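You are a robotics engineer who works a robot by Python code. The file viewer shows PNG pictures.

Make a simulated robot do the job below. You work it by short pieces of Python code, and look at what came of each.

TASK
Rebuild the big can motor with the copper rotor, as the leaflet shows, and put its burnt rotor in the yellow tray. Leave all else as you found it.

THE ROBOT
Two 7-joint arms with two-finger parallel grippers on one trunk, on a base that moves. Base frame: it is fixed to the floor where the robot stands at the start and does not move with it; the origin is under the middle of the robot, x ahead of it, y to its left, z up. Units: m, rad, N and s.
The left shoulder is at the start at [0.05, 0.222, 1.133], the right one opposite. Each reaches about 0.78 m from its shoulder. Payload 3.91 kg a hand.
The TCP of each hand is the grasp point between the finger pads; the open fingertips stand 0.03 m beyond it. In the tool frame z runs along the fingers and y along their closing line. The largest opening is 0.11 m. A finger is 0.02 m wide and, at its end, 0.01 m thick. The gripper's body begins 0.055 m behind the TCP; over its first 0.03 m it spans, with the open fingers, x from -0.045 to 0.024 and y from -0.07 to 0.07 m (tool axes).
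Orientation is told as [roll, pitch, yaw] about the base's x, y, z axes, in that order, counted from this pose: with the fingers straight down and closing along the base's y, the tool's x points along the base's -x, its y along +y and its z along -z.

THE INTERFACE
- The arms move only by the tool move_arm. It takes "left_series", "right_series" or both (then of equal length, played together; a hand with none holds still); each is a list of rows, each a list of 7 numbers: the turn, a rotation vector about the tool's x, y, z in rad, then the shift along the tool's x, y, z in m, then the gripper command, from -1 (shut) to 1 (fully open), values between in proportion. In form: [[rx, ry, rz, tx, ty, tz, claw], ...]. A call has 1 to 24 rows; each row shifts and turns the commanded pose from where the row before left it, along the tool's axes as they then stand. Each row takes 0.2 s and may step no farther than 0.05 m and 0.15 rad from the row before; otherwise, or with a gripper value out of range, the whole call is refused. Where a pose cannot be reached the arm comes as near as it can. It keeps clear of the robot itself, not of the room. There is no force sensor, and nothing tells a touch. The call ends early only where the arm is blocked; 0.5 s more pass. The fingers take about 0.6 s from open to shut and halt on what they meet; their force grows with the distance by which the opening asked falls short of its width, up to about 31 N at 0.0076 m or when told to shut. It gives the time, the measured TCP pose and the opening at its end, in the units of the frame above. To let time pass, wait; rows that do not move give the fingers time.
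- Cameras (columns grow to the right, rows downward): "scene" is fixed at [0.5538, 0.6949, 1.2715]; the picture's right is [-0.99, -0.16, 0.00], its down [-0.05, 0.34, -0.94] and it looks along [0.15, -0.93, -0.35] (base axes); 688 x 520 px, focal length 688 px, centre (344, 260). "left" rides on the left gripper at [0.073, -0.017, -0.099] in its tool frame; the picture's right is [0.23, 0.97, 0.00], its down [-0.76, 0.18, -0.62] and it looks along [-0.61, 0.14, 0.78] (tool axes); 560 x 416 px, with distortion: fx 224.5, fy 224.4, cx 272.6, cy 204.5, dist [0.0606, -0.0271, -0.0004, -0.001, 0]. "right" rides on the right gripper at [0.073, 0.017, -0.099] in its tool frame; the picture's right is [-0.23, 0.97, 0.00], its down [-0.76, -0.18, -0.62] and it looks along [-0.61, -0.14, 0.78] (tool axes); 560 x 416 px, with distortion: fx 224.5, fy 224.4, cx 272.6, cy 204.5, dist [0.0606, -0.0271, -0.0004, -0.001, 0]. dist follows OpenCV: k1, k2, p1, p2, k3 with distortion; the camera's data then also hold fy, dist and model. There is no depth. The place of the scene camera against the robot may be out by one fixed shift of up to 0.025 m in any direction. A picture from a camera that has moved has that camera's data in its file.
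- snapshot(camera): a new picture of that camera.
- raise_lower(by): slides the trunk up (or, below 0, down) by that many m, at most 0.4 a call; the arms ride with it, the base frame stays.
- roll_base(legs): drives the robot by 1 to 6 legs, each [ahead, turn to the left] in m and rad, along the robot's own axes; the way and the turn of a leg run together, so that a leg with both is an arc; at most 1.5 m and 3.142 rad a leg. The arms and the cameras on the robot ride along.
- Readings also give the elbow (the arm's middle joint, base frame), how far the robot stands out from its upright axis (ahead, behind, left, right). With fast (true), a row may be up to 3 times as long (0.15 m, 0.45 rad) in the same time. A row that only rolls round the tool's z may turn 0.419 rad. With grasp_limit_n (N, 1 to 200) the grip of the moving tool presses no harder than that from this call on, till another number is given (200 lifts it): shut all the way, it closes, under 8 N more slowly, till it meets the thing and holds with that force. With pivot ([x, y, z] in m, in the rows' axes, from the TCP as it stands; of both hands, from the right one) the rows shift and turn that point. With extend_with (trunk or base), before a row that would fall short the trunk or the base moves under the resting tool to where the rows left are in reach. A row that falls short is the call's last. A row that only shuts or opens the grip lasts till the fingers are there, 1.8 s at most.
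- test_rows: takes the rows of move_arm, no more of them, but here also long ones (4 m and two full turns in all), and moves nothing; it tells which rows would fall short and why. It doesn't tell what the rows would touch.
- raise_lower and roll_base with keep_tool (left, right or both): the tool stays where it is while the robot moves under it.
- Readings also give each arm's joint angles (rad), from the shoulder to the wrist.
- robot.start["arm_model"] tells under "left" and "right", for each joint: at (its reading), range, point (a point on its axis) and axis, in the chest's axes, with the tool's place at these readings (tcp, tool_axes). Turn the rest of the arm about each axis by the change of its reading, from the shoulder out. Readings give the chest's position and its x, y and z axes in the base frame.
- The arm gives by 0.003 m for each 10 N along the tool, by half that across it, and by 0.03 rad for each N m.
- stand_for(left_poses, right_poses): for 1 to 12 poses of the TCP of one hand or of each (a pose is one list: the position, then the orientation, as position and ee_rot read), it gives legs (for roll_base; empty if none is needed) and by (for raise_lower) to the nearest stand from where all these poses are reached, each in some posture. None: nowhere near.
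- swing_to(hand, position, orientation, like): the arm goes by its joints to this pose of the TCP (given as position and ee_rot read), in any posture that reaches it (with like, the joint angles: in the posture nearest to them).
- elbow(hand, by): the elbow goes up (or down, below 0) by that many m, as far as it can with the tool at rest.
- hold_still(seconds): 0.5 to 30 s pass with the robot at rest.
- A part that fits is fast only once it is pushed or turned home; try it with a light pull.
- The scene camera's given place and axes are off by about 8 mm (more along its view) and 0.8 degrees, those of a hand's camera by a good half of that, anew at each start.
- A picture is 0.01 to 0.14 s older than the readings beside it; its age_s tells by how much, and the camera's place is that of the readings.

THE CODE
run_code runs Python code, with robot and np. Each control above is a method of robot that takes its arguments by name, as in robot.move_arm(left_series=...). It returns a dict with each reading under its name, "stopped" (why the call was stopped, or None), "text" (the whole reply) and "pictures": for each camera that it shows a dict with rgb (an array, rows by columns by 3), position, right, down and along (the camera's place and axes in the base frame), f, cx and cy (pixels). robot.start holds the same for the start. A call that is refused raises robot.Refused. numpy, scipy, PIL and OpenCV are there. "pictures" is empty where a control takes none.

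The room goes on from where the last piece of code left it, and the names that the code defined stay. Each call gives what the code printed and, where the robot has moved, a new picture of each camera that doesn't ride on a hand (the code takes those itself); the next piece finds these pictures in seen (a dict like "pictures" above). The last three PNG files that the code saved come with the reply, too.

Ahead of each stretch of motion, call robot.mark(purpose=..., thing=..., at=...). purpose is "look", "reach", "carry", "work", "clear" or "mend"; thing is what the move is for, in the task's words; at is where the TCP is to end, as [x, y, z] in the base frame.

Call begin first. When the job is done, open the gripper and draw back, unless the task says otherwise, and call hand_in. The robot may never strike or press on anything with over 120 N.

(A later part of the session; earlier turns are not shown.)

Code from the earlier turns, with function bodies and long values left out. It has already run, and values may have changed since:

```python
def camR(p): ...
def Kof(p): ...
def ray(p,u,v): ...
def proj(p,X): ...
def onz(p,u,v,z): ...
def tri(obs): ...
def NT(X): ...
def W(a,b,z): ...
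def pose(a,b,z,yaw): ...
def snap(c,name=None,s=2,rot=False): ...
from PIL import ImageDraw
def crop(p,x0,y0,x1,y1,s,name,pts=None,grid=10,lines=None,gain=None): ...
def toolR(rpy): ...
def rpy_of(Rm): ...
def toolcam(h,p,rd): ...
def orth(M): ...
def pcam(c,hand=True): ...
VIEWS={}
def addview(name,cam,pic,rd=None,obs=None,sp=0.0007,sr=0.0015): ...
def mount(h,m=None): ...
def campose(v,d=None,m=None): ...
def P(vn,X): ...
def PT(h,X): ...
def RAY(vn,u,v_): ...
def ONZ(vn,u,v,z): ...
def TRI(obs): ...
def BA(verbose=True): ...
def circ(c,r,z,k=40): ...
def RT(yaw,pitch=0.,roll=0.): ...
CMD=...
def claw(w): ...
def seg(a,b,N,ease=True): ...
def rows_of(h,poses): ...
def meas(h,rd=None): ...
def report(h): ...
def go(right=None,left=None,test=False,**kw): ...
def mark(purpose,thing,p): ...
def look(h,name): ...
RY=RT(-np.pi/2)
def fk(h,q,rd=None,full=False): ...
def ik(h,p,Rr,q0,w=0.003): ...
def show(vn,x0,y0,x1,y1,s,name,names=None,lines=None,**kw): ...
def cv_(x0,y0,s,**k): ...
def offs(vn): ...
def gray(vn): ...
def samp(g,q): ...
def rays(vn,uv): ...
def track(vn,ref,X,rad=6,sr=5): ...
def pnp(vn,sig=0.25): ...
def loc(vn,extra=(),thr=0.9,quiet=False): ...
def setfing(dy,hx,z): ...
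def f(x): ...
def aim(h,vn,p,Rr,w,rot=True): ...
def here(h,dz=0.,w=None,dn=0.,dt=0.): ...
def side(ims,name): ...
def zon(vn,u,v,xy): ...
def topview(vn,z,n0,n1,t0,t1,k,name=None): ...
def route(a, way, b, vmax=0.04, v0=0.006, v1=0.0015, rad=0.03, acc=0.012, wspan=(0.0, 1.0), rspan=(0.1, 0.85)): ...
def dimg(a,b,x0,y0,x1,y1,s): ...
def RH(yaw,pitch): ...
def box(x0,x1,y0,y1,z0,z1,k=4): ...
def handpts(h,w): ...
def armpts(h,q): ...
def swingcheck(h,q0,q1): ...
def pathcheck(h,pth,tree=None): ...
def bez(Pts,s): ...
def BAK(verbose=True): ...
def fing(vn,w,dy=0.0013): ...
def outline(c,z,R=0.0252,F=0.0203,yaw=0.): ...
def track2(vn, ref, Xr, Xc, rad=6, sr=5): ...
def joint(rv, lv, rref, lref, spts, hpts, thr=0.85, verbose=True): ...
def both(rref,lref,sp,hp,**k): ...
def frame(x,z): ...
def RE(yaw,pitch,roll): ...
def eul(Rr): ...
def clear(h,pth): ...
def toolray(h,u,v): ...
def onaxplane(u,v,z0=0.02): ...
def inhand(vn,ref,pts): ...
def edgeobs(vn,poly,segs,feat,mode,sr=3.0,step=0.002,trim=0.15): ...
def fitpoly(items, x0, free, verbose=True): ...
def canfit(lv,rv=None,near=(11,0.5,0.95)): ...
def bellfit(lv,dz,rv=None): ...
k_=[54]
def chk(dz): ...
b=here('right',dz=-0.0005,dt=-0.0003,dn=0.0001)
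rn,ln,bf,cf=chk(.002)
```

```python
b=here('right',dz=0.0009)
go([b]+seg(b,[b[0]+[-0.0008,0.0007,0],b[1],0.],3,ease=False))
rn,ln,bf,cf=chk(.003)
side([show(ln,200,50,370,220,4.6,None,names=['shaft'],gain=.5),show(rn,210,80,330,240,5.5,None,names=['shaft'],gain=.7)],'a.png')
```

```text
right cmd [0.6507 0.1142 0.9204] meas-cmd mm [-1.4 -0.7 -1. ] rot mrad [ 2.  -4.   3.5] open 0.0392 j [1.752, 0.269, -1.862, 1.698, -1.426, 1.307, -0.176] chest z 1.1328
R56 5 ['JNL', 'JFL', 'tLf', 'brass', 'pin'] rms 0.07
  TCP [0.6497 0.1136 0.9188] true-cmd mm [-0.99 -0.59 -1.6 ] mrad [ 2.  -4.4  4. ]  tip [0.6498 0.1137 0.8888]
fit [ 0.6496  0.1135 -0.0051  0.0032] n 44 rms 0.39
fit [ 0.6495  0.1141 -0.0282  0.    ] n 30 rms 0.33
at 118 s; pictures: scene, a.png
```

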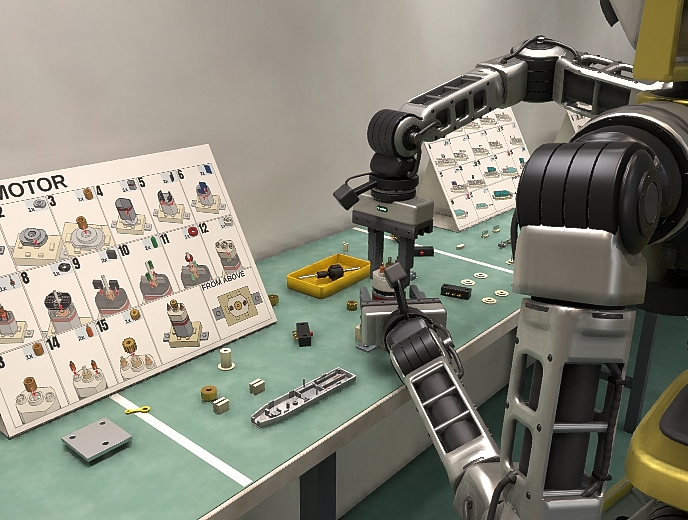

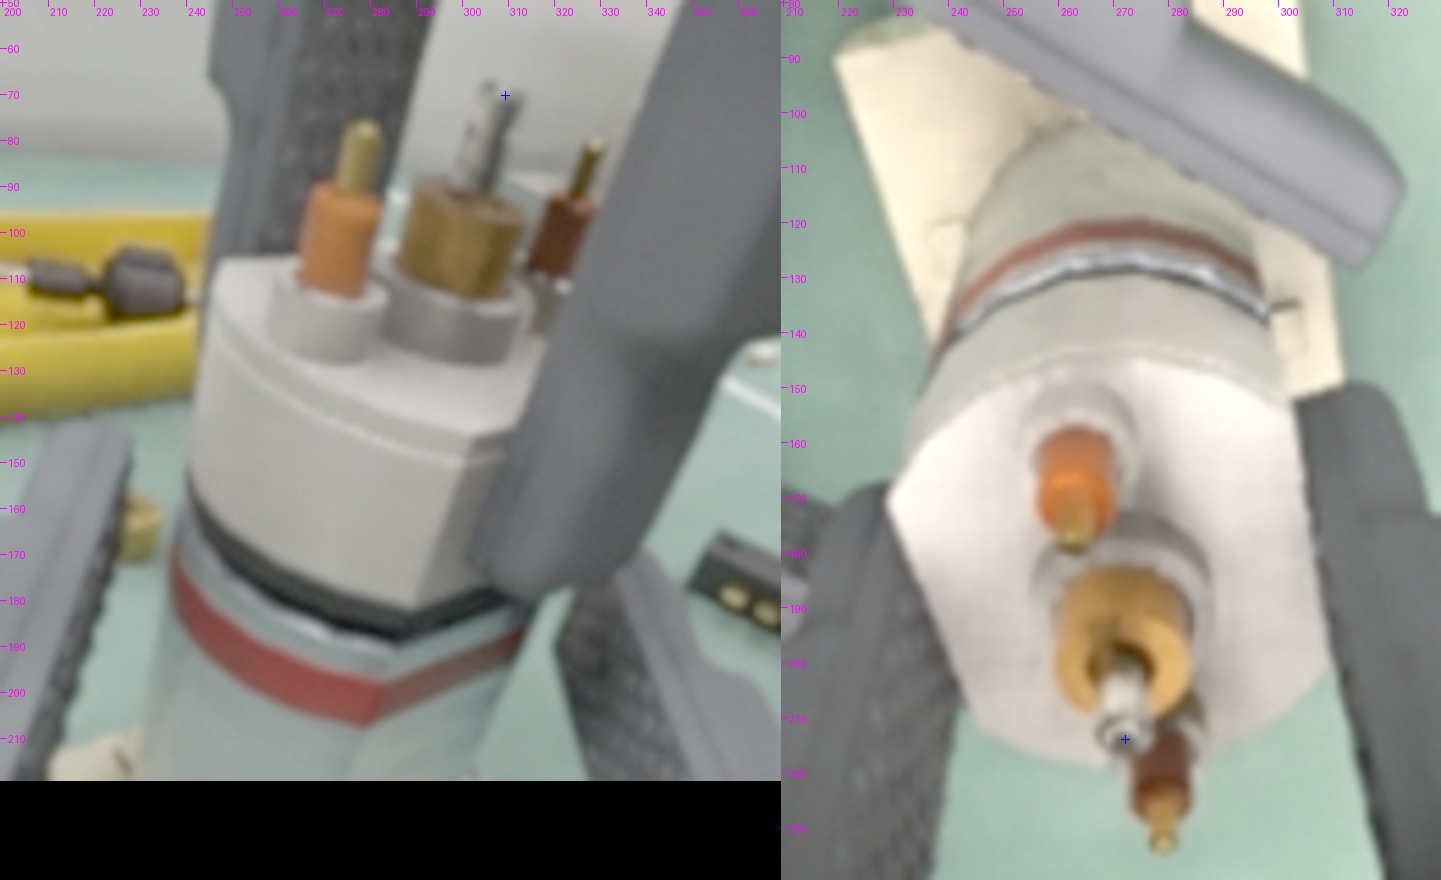

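```python
mark('work','end cap with brush plate: press it home',[0.6499,0.1138,0.9157])
b=here('right',dz=-0.004)
go(seg(CMD['right'],b,4,ease=False)+seg(b,[b[0]-[0,0,.006],b[1],0.],4))
rn,ln,bf,cf=chk(.0)
side([show(ln,200,50,370,220,4.6,None,names=['shaft'],gain=.5),show(rn,210,80,330,240,5.5,None,names=['shaft'],gain=.7)],'a.png')
side([show(k,215,100,325,240,6,None,names=[],gain=.7) for k in('R12',rn)],'b.png')
```

```text
right cmd [0.6507 0.1142 0.9104] meas-cmd mm [-0.4 -0.3  6.5] rot mrad [ 2.  -6.   3.5] open 0.0392 j [1.744, 0.267, -1.868, 1.693, -1.435, 1.302, -0.176] chest z 1.1343
R57 5 ['JNL', 'JFL', 'tLf', 'brass', 'pin'] rms 0.09
  TCP [0.65   0.1137 0.9153] true-cmd mm [-0.67 -0.47  4.87] mrad [ 1.5 -4.6  4.1]  tip [0.6502 0.1138 0.8853]
fit [ 0.6499  0.1134 -0.0023 -0.0006] n 45 rms 0.35
fit [ 0.6498  0.1143 -0.0183  0.    ] n 30 rms 0.32
at 120 s; pictures: scene, a.png, b.png
```

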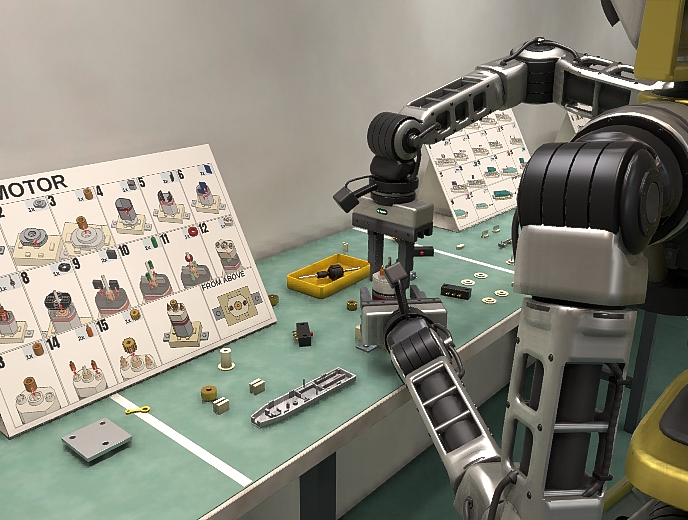

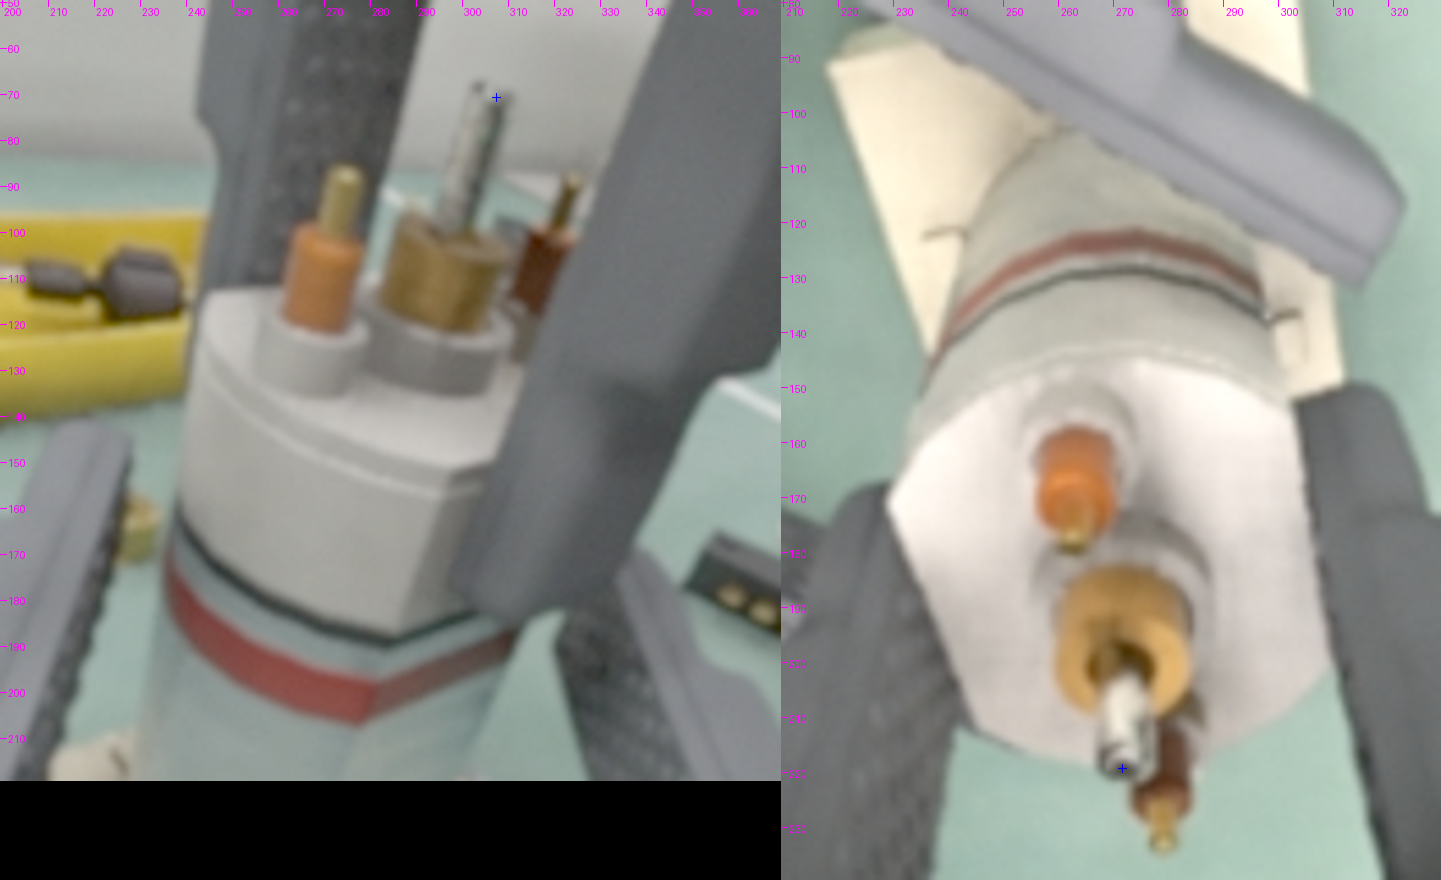

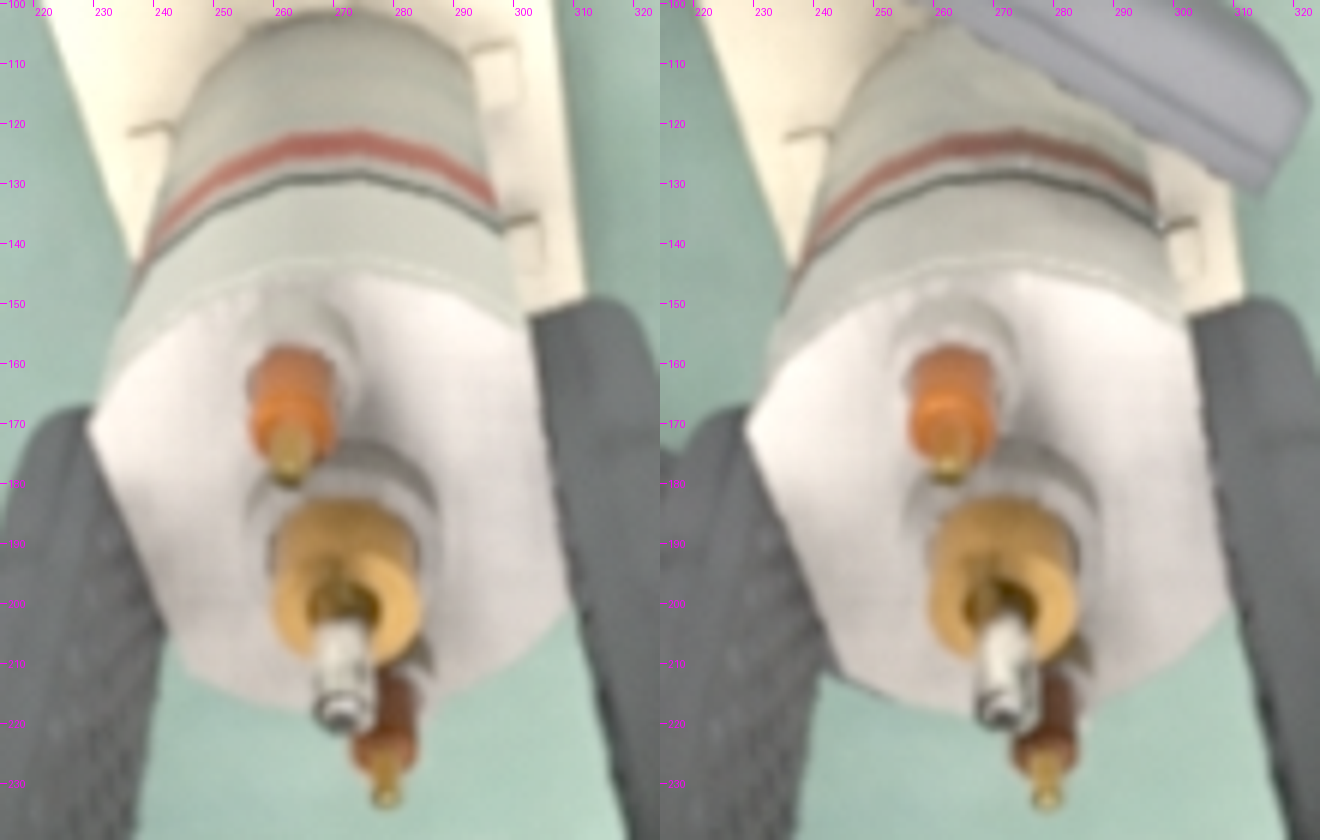

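```python
from PIL import Image
a=snap('left');b=snap('right');c=snap('scene')
Image.fromarray(a['rgb']).resize((1120,832),Image.LANCZOS).save('L.png')
Image.fromarray(b['rgb']).resize((1120,832),Image.LANCZOS).save('R.png')
Image.fromarray(c['rgb']).resize((1376,1040),Image.LANCZOS).save('S.png')
```

```text
at 120 s; pictures: L.png, R.png, S.png
```

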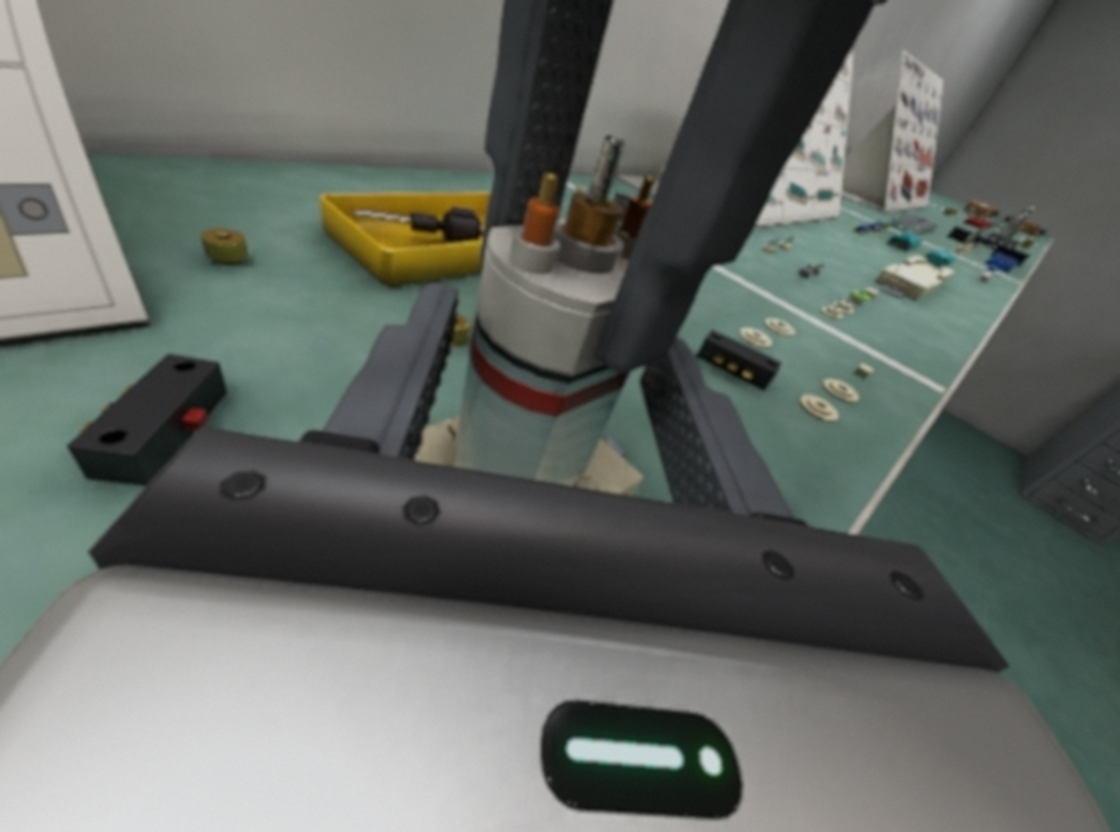

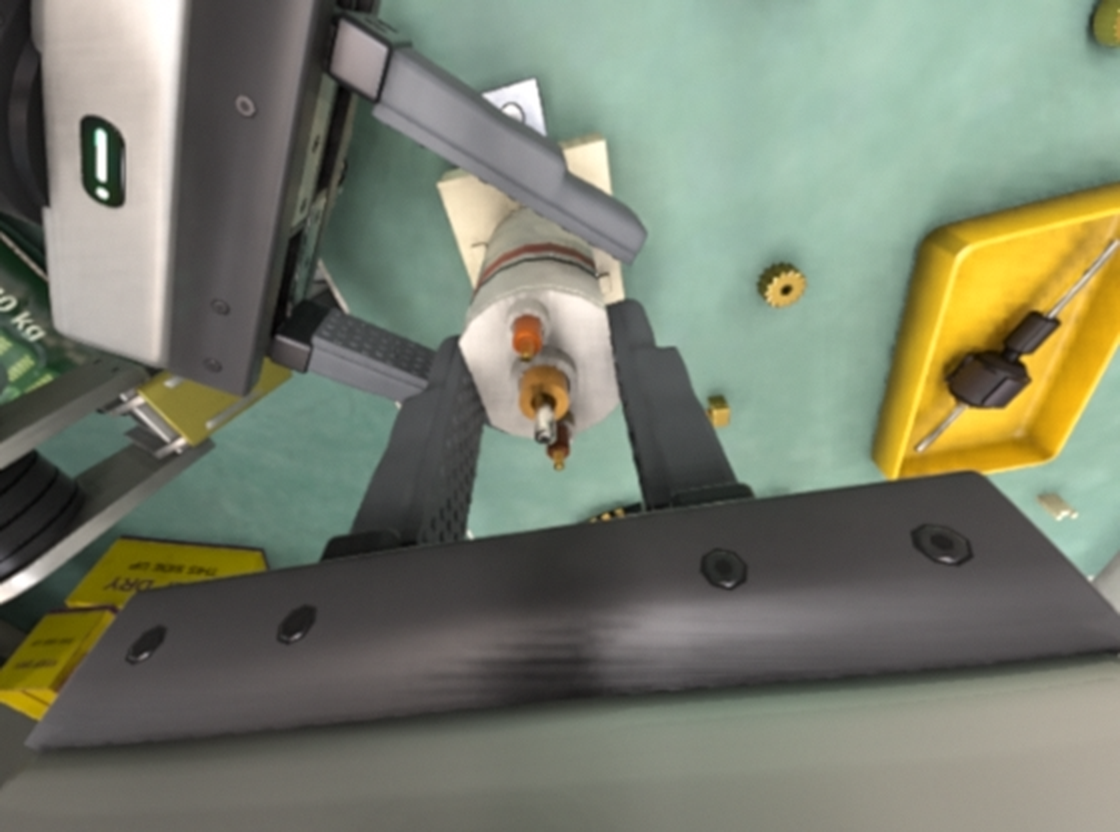

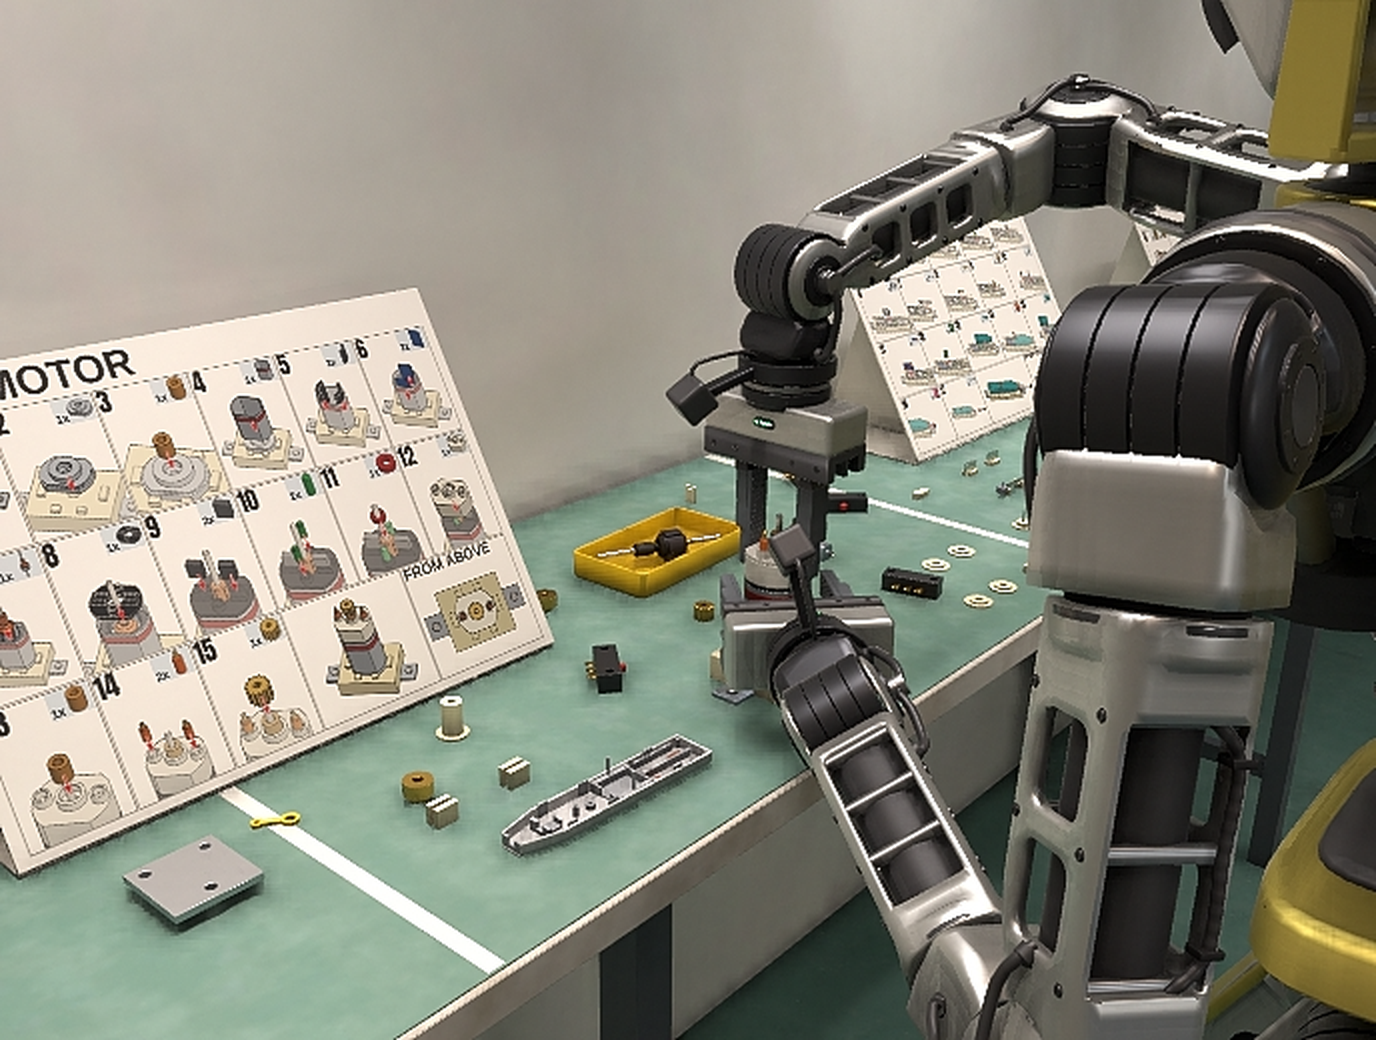

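```python
tg=[np.array([0.6507,0.1142,0.9225]),RY,0.0]
mark('work','end cap and brush plate (light pull to check the fit)',tg[0])
go(right=seg(here('right'),tg,4))
rn,ln,bf,cf=chk(0.005)
print(rn,VIEWS[rn]['p'],bf,cf)
side([show('Lc57',200,50,360,260,4,None,names=[]),show(ln,200,50,360,260,4,None,names=[])],'a.png')
side([show('R57',200,30,350,250,4,None,names=[]),show(rn,200,30,350,250,4,None,names=[])],'b.png')
```

```text
right cmd [0.6507 0.1142 0.9225] meas-cmd mm [-1.1  0.3  0.7] rot mrad [ 2.  -2.   3.5] open 0.0392 j [1.756, 0.271, -1.855, 1.7, -1.421, 1.316, -0.176] chest z 1.1339
R58 5 ['JNL', 'JFL', 'tLf', 'brass', 'pin'] rms 0.04
  TCP [0.6493 0.1138 0.9223] true-cmd mm [-1.45 -0.44 -0.18] mrad [ 1.8 -1.9  3.9]  tip [0.6493 0.1138 0.8923]
fit [ 0.649   0.1134 -0.0036  0.0066] n 45 rms 0.34
fit [ 0.6491  0.1139 -0.0163  0.    ] n 30 rms 0.31
R58 [0.6493 0.1138 0.9223] [ 0.649   0.1134 -0.0036  0.0066] [ 0.6491  0.1139 -0.0162  0.    ]
at 121 s; pictures: scene, a.png, b.png
```

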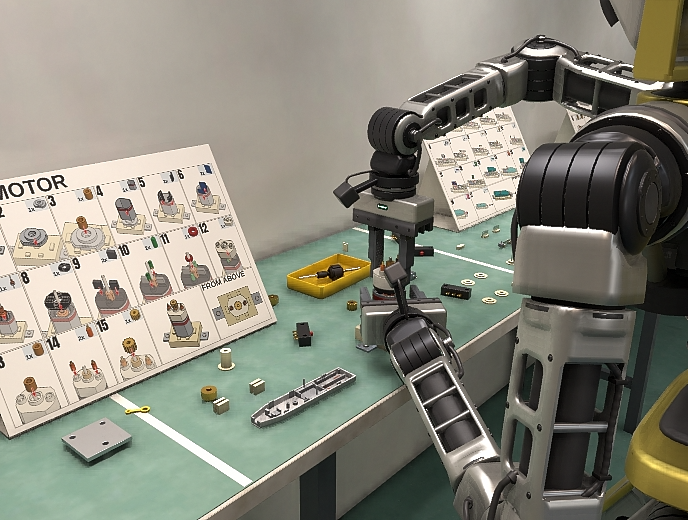

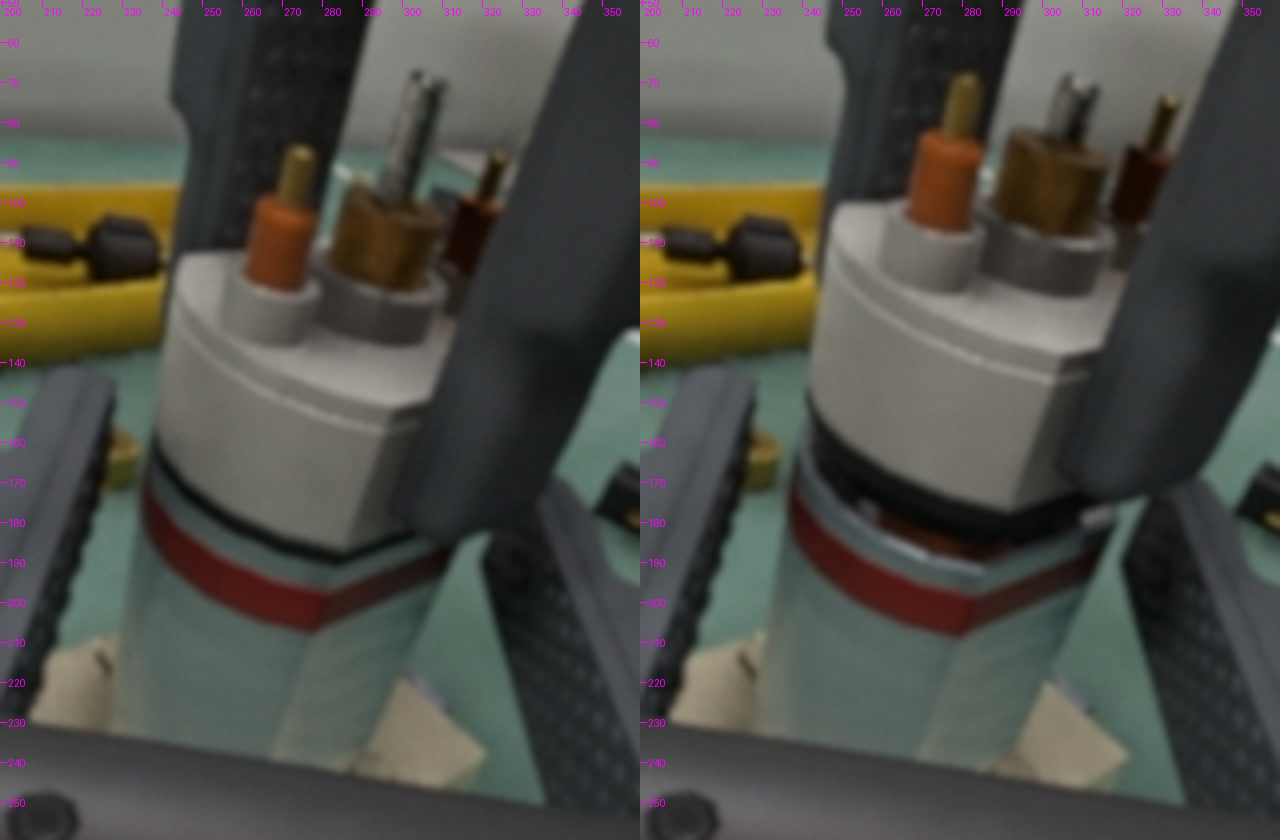

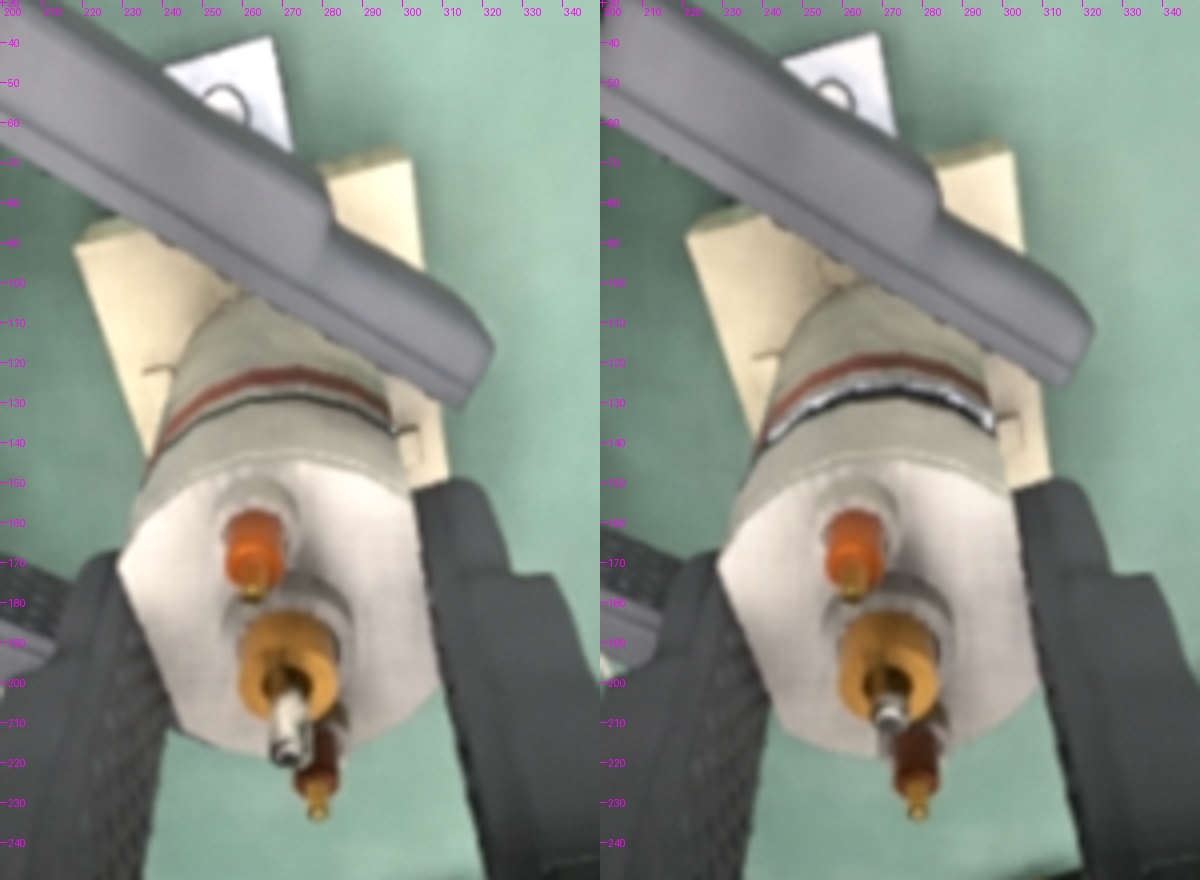

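```python
def tag(im,s):
    d=ImageDraw.Draw(im);d.rectangle([0,im.height-16,150,im.height],fill=(0,0,0));d.text((4,im.height-14),s,fill=(255,255,0));return im
def grid_(ims,nc,name):
    w,h=ims[0].size;nr=-(-len(ims)//nc);o=Image.new('RGB',(w*nc,h*nr))
    for i,im in enumerate(ims): o.paste(im,((i%nc)*w,(i//nc)*h))
    o.save(name)
grid_([tag(show(k,200,50,340,240,2.5,None,names=[],grid=0),k) for k in ['R12','R13','R16','R18','R22','R23','R24','R27','R29','R30','R31','R32']],4,'a.png')
for k,v in VIEWS.items():
    if k.startswith('L') and 'cmd' in v:
        print(k,'t',round(v['rd']['t'],1),'cmd',np.round(v['cmd'][0],4),round(float(v['cmd'][2]),3),'open',v['rd']['left_opening'],'R z',round(v['rd']['right_position'][2],4), round(v['rd']['right_opening'],4))
for k,v in VIEWS.items():
    if k.startswith('R') and 'cmd' in v: print(k,round(v['rd']['t'],1),end='; ')
```

```text
L2 t 4.8 cmd [0.71  0.345 1.03 ] 0.04 open 0.0399 R z 1.0439 0.11
L3 t 36.6 cmd [0.5921 0.1659 0.8756] 0.076 open 0.076 R z 0.9166 0.0393
L4 t 38.6 cmd [0.6353 0.1265 0.8595] 0.064 open 0.0642 R z 0.9166 0.0393
L5 t 40.5 cmd [0.6347 0.1258 0.8577] 0.0 open 0.0489 R z 0.9166 0.0393
L6 t 41.6 cmd [0.6347 0.1258 0.8577] 0.0 open 0.0489 R z 0.9222 0.0393
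L7 t 42.5 cmd [0.6347 0.1258 0.8577] 0.0 open 0.0489 R z 0.9207 0.0393
L8 t 43.3 cmd [0.6347 0.1258 0.8577] 0.0 open 0.0489 R z 0.9209 0.0393
Lb26 t 43.8 cmd [0.6347 0.1258 0.8577] 0.0 open 0.0489 R z 0.9198 0.0393
Lb27 t 44.8 cmd [0.6347 0.1258 0.8577] 0.0 open 0.0489 R z 0.9183 0.0393
L9 t 46.9 cmd [0.6339 0.1268 0.8725] 0.06 open 0.0599 R z 0.9183 0.0393
L10 t 49.0 cmd [0.6345 0.1274 0.8711] 0.0 open 0.0491 R z 0.9183 0.0393
L11 t 50.0 cmd [0.6345 0.1274 0.8711] 0.0 open 0.0491 R z 0.918 0.0393
L12 t 52.0 cmd [0.6345 0.1274 0.8691] 0.0 open 0.0489 R z 0.9248 0.0393
L13 t 53.9 cmd [0.6345 0.1274 0.871 ] 0.0 open 0.0489 R z 0.9405 0.0393
L14 t 55.2 cmd [0.6345 0.1274 0.871 ] 0.0 open 0.0489 R z 0.9571 0.0393
L15 t 58.0 cmd [0.6345 0.1274 0.871 ] 0.0 open 0.0489 R z 0.8445 0.0393
L16 t 62.2 cmd [0.6345 0.1274 0.871 ] 0.0 open 0.0489 R z 0.9364 0.0202
L17 t 63.2 cmd [0.6345 0.1274 0.871 ] 0.0 open 0.0489 R z 0.9235 0.0175
L18 t 64.7 cmd [0.6345 0.1274 0.871 ] 0.0 open 0.0489 R z 0.9237 0.0111
L19 t 65.6 cmd [0.6345 0.1274 0.871 ] 0.0 open 0.0489 R z 0.9319 0.0111
L20 t 68.4 cmd [0.6351 0.1272 0.892 ] 0.024 open 0.0237 R z 1.01 0.0111
L21 t 69.6 cmd [0.6349 0.1269 0.892 ] 0.0 open 0.0115 R z 1.0097 0.0111
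L22 t 70.7 cmd [0.6349 0.1269 0.904 ] 0.0 open 0.0115 R z 1.0097 0.0111
L23 t 75.8 cmd [0.8487 0.0383 0.8719] 0.0 open 0.0115 R z 1.0098 0.0111
L24 t 77.7 cmd [0.8527 0.0393 0.8419] 0.024 open 0.0242 R z 1.0097 0.0111
L25 t 83.1 cmd [0.7192 0.3744 0.8854] 0.032 open 0.0316 R z 1.0097 0.0111
L26 t 84.6 cmd [0.7455 0.3519 0.8841] 0.022 open 0.0226 R z 1.0097 0.0111
L27 t 86.2 cmd [0.7449 0.3513 0.8833] 0.0 open 0.0114 R z 1.0097 0.0111
L28 t 89.8 cmd [0.635  0.1268 0.9767] 0.0 open 0.0114 R z 1.0097 0.0111
L29 t 91.5 cmd [0.6352 0.1273 0.9277] 0.0 open 0.0114 R z 1.0097 0.0111
L30 t 92.8 cmd [0.6352 0.1273 0.9127] 0.0 open 0.0114 R z 1.0097 0.0111
L31 t 94.6 cmd [0.6356 0.1281 0.8912] 0.0 open 0.0114 R z 1.0098 0.0111
L32 t 98.6 cmd [0.6351 0.1269 0.8687] 0.064 open 0.0644 R z 0.9645 0.0111
L33 t 99.7 cmd [0.6351 0.1269 0.8687] 0.064 open 0.0644 R z 0.9549 0.0111
L34 t 102.1 cmd [0.6351 0.1269 0.8687] 0.064 open 0.0644 R z 0.9239 0.0111
L35 t 103.7 cmd [0.6351 0.1269 0.8687] 0.064 open 0.0644 R z 0.9225 0.0222
L36 t 106.8 cmd [0.6351 0.1269 0.8687] 0.064 open 0.0644 R z 0.8422 0.0565
L37 t 111.4 cmd [0.6351 0.1269 0.8687] 0.064 open 0.0644 R z 0.9568 0.0392
L38 t 112.7 cmd [0.6351 0.1269 0.8687] 0.064 open 0.0644 R z 0.941 0.0392
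L39 t 114.5 cmd [0.6351 0.1269 0.8687] 0.064 open 0.0644 R z 0.9238 0.0392
L40 t 115.3 cmd [0.6351 0.1269 0.8687] 0.064 open 0.0644 R z 0.9207 0.0392
Lc54 t 115.9 cmd [0.6351 0.1269 0.8687] 0.064 open 0.0644 R z 0.922 0.0392
Lc55 t 116.9 cmd [0.6351 0.1269 0.8687] 0.064 open 0.0644 R z 0.9198 0.0392
Lc56 t 118.1 cmd [0.6351 0.1269 0.8687] 0.064 open 0.0644 R z 0.9194 0.0392
Lc57 t 119.9 cmd [0.6351 0.1269 0.8687] 0.064 open 0.0644 R z 0.9169 0.0392
Lc58 t 121.0 cmd [0.6351 0.1269 0.8687] 0.064 open 0.0644 R z 0.9232 0.0392
R2 11.6; R3 13.0; R4 14.2; R4b 14.2; R5 14.9; R6 15.5; R7 16.4; R8 19.1; R9 19.7; R10 22.5; R11 23.8; R12 24.8; R13 25.7; R14 26.7; R15 27.5; R16 28.7; R17 29.7; R18 30.4; R19 31.2; R20 36.6; R21 38.6; R22 40.5; R23 41.6; R24 42.5; R25 43.3; R26 43.8; R27 44.8; R28 46.9; R29 49.0; R30 50.0; R31 52.0; R32 53.9; R33 55.2; R34 58.0; R35 58.7; R36 59.3; R37 62.2; R38 63.2; R39 64.7; R40 65.6; R41 68.4; R42 75.8; R43 98.6; R44 99.7; R45 101.0; R46 102.1; R47 103.7; R48 106.8; R49 108.2; R50 111.4; R51 112.7; R52 114.5; R53 115.3; R54 115.9; R55 116.9; R56 118.1; R57 119.9; R58 121.0;
at 121 s; pictures: a.png
```

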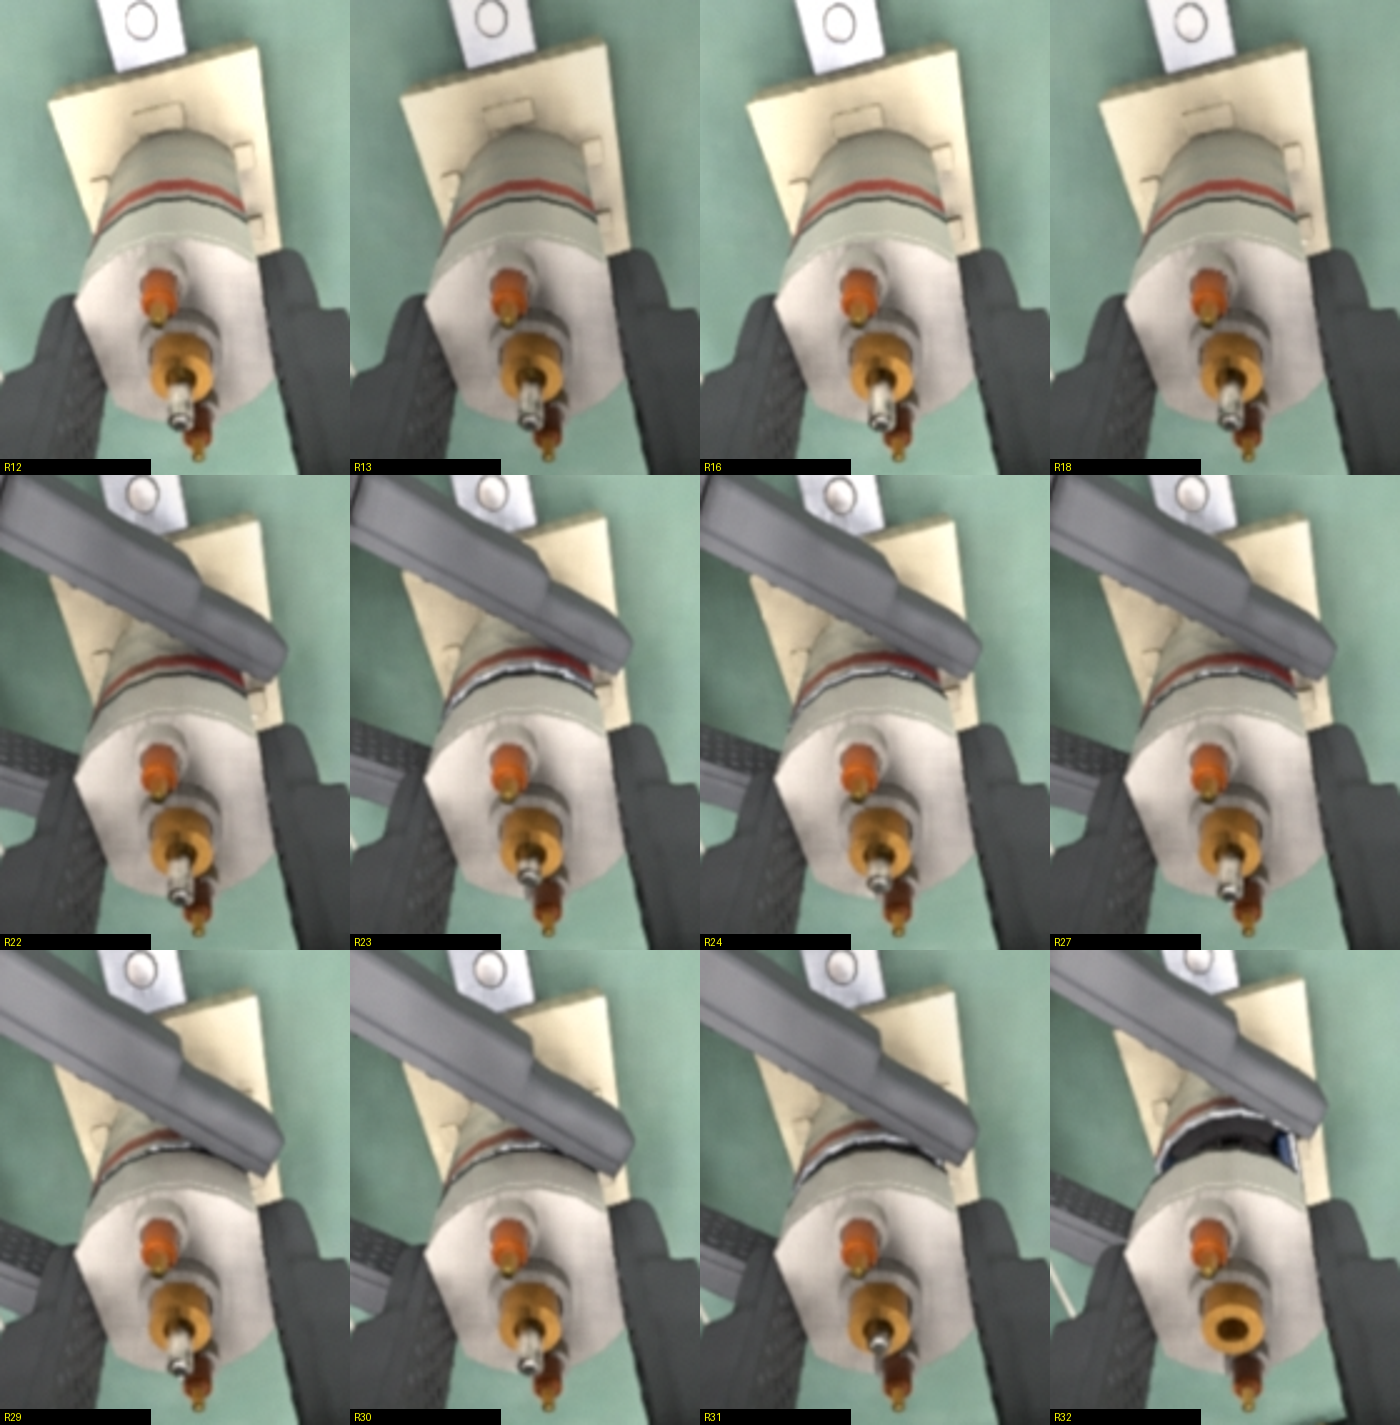

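```python
for k in ['L4','L5','Lc56','Lc57','Lc58']:
    print(k,np.round(VIEWS[k]['p'],4), VIEWS[k].get('ref'))
side([show('L4',225,50,335,200,6,None,names=[],gain=0.8),show('Lc57',225,70,335,220,6,None,names=[],gain=0.8)],'a.png')
side([show('R12',220,100,320,240,6,None,names=[]),show('R57',220,100,320,240,6,None,names=[])],'b.png')
```

```text
L4 [0.6364 0.1272 0.8581] None
L5 [0.6362 0.1251 0.8581] None
Lc56 [0.6355 0.1258 0.8693] False
Lc57 [0.6348 0.1255 0.8696] False
Lc58 [0.6352 0.1256 0.8696] False
at 121 s; pictures: a.png, b.png
```

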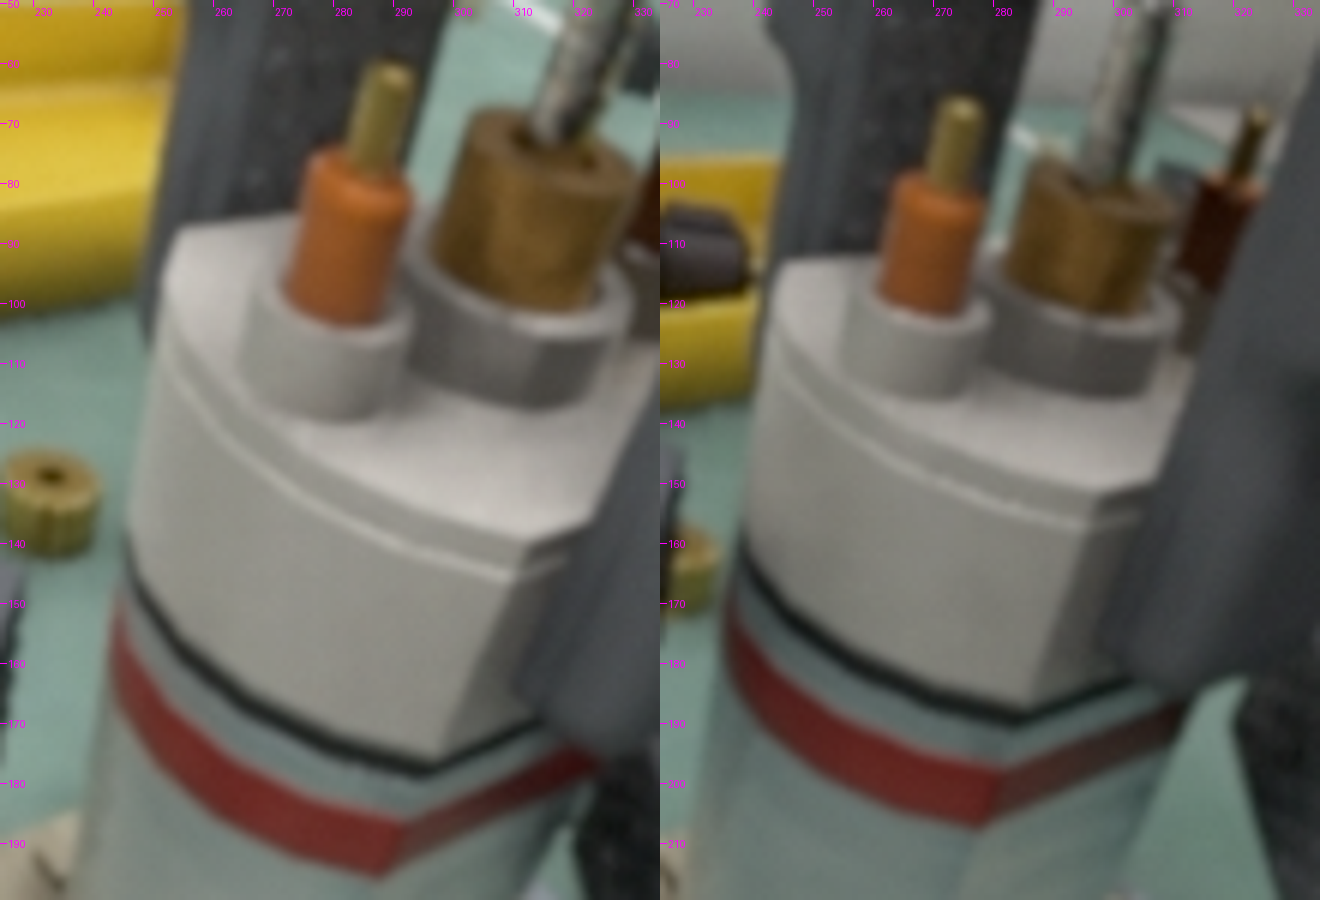

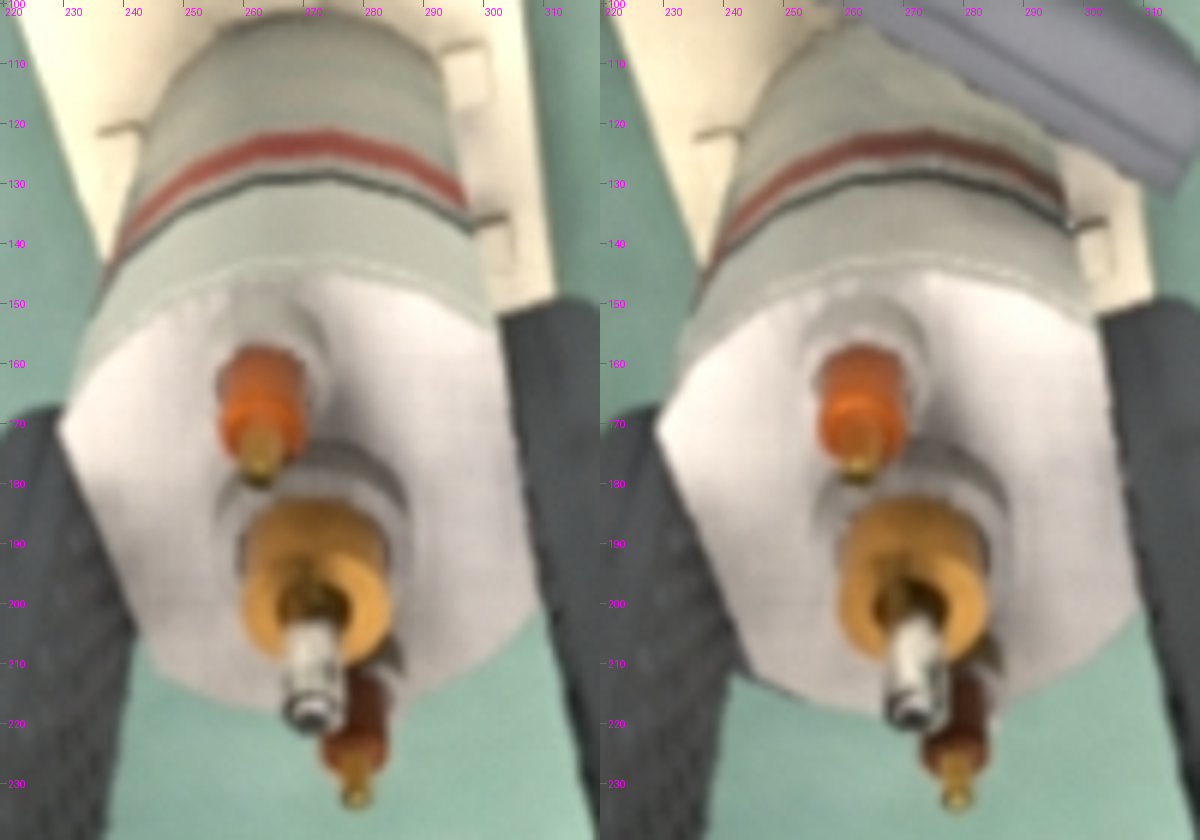

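```python
import cv2
def shift(a,b,box):
    x0,y0,x1,y1=box
    A=cv2.cvtColor(a['rgb'],cv2.COLOR_RGB2GRAY).astype(np.float32);B=cv2.cvtColor(b['rgb'],cv2.COLOR_RGB2GRAY).astype(np.float32)
    T=A[y0:y1,x0:x1];Wm=np.array([[1,0,x0],[0,1,y0]],np.float32)
    try:
        cc,Wm=cv2.findTransformECC(T,B,Wm,cv2.MOTION_TRANSLATION,(3,100,1e-6),None,1)
        return np.round([Wm[0,2]-x0,Wm[1,2]-y0],2),round(cc,3)
    except Exception as e: return None
ref=VIEWS['Lc57']['pic']
for k in ['L32','L33','L34','L35','L36','L37','L38','L39','L40','Lc54','Lc55','Lc56','Lc57','Lc58']:
    p=VIEWS[k]['pic']
    print(k,'band',shift(ref,p,(250,194,296,214)),'jigR',shift(ref,p,(300,222,326,246)),'switch',shift(ref,p,(40,175,115,235)),'blk',shift(ref,p,(350,160,395,196)))
side([dimg(VIEWS['Lc58']['pic'],VIEWS['Lc57']['pic'],200,50,360,260,4),dimg(VIEWS['Lc57']['pic'],VIEWS['Lc56']['pic'],200,50,360,260,4)],'a.png')
```

```text
L32 band (array([0.99, 0.16], dtype=float32), 0.997) jigR (array([0.94, 0.37], dtype=float32), 0.975) switch (array([ 0.19, -0.1 ], dtype=float32), 0.999) blk (array([ 1.39, -1.94], dtype=float32), 0.542)
L33 band (array([0.93, 0.22], dtype=float32), 0.996) jigR (array([0.97, 0.42], dtype=float32), 0.978) switch (array([ 0.26, -0.  ], dtype=float32), 0.999) blk (array([ 1.38, -1.8 ], dtype=float32), 0.548)
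L34 band (array([0.48, 0.31], dtype=float32), 0.997) jigR (array([0.37, 0.33], dtype=float32), 0.982) switch (array([0.29, 0.16], dtype=float32), 0.999) blk (array([ 1.15, -1.36], dtype=float32), 0.564)
L35 band (array([0.9, 0.4], dtype=float32), 0.998) jigR (array([0.5 , 0.22], dtype=float32), 0.991) switch (array([0.32, 0.14], dtype=float32), 0.999) blk (array([ 1.27, -1.55], dtype=float32), 0.557)
L36 band (array([1.  , 0.29], dtype=float32), 0.998) jigR (array([0.52, 0.66], dtype=float32), 0.924) switch (array([ 0.26, -0.03], dtype=float32), 0.998) blk (array([-2.35, -5.53], dtype=float32), 0.532)
L37 band (array([1.03, 0.27], dtype=float32), 0.997) jigR (array([0.71, 0.22], dtype=float32), 0.988) switch (array([0.33, 0.07], dtype=float32), 0.999) blk (array([0.45, 0.1 ], dtype=float32), 0.994)
L38 band (array([0.93, 0.24], dtype=float32), 0.997) jigR (array([0.74, 0.3 ], dtype=float32), 0.989) switch (array([ 0.26, -0.03], dtype=float32), 0.999) blk (array([0.43, 0.08], dtype=float32), 0.994)
L39 band (array([0.99, 0.23], dtype=float32), 0.999) jigR (array([0.59, 0.13], dtype=float32), 0.994) switch (array([0.28, 0.02], dtype=float32), 0.999) blk (array([0.46, 0.1 ], dtype=float32), 0.996)
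L40 band (array([0.96, 0.2 ], dtype=float32), 0.998) jigR (array([0.57, 0.14], dtype=float32), 0.995) switch (array([0.22, 0.  ], dtype=float32), 0.999) blk (array([0.43, 0.07], dtype=float32), 0.996)
Lc54 band (array([0.97, 0.23], dtype=float32), 0.999) jigR (array([0.57, 0.15], dtype=float32), 0.994) switch (array([ 0.24, -0.  ], dtype=float32), 0.999) blk (array([0.45, 0.08], dtype=float32), 0.995)
Lc55 band (array([0.52, 0.32], dtype=float32), 0.999) jigR (array([0.26, 0.17], dtype=float32), 0.994) switch (array([0.13, 0.15], dtype=float32), 0.999) blk (array([0.22, 0.15], dtype=float32), 0.999)
Lc56 band (array([1.55, 0.27], dtype=float32), 0.998) jigR (array([0.87, 0.16], dtype=float32), 0.995) switch (array([ 0.5 , -0.05], dtype=float32), 0.999) blk (array([0.58, 0.05], dtype=float32), 0.994)
Lc57 band (array([0., 0.], dtype=float32), 1.0) jigR (array([0., 0.], dtype=float32), 1.0) switch (array([0., 0.], dtype=float32), 1.0) blk (array([0., 0.], dtype=float32), 1.0)
Lc58 band (array([1.86, 1.02], dtype=float32), 0.998) jigR (array([0.36, 0.16], dtype=float32), 0.992) switch (array([0.26, 0.24], dtype=float32), 0.999) blk (array([0.3 , 0.27], dtype=float32), 0.997)
at 121 s; pictures: a.png
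```

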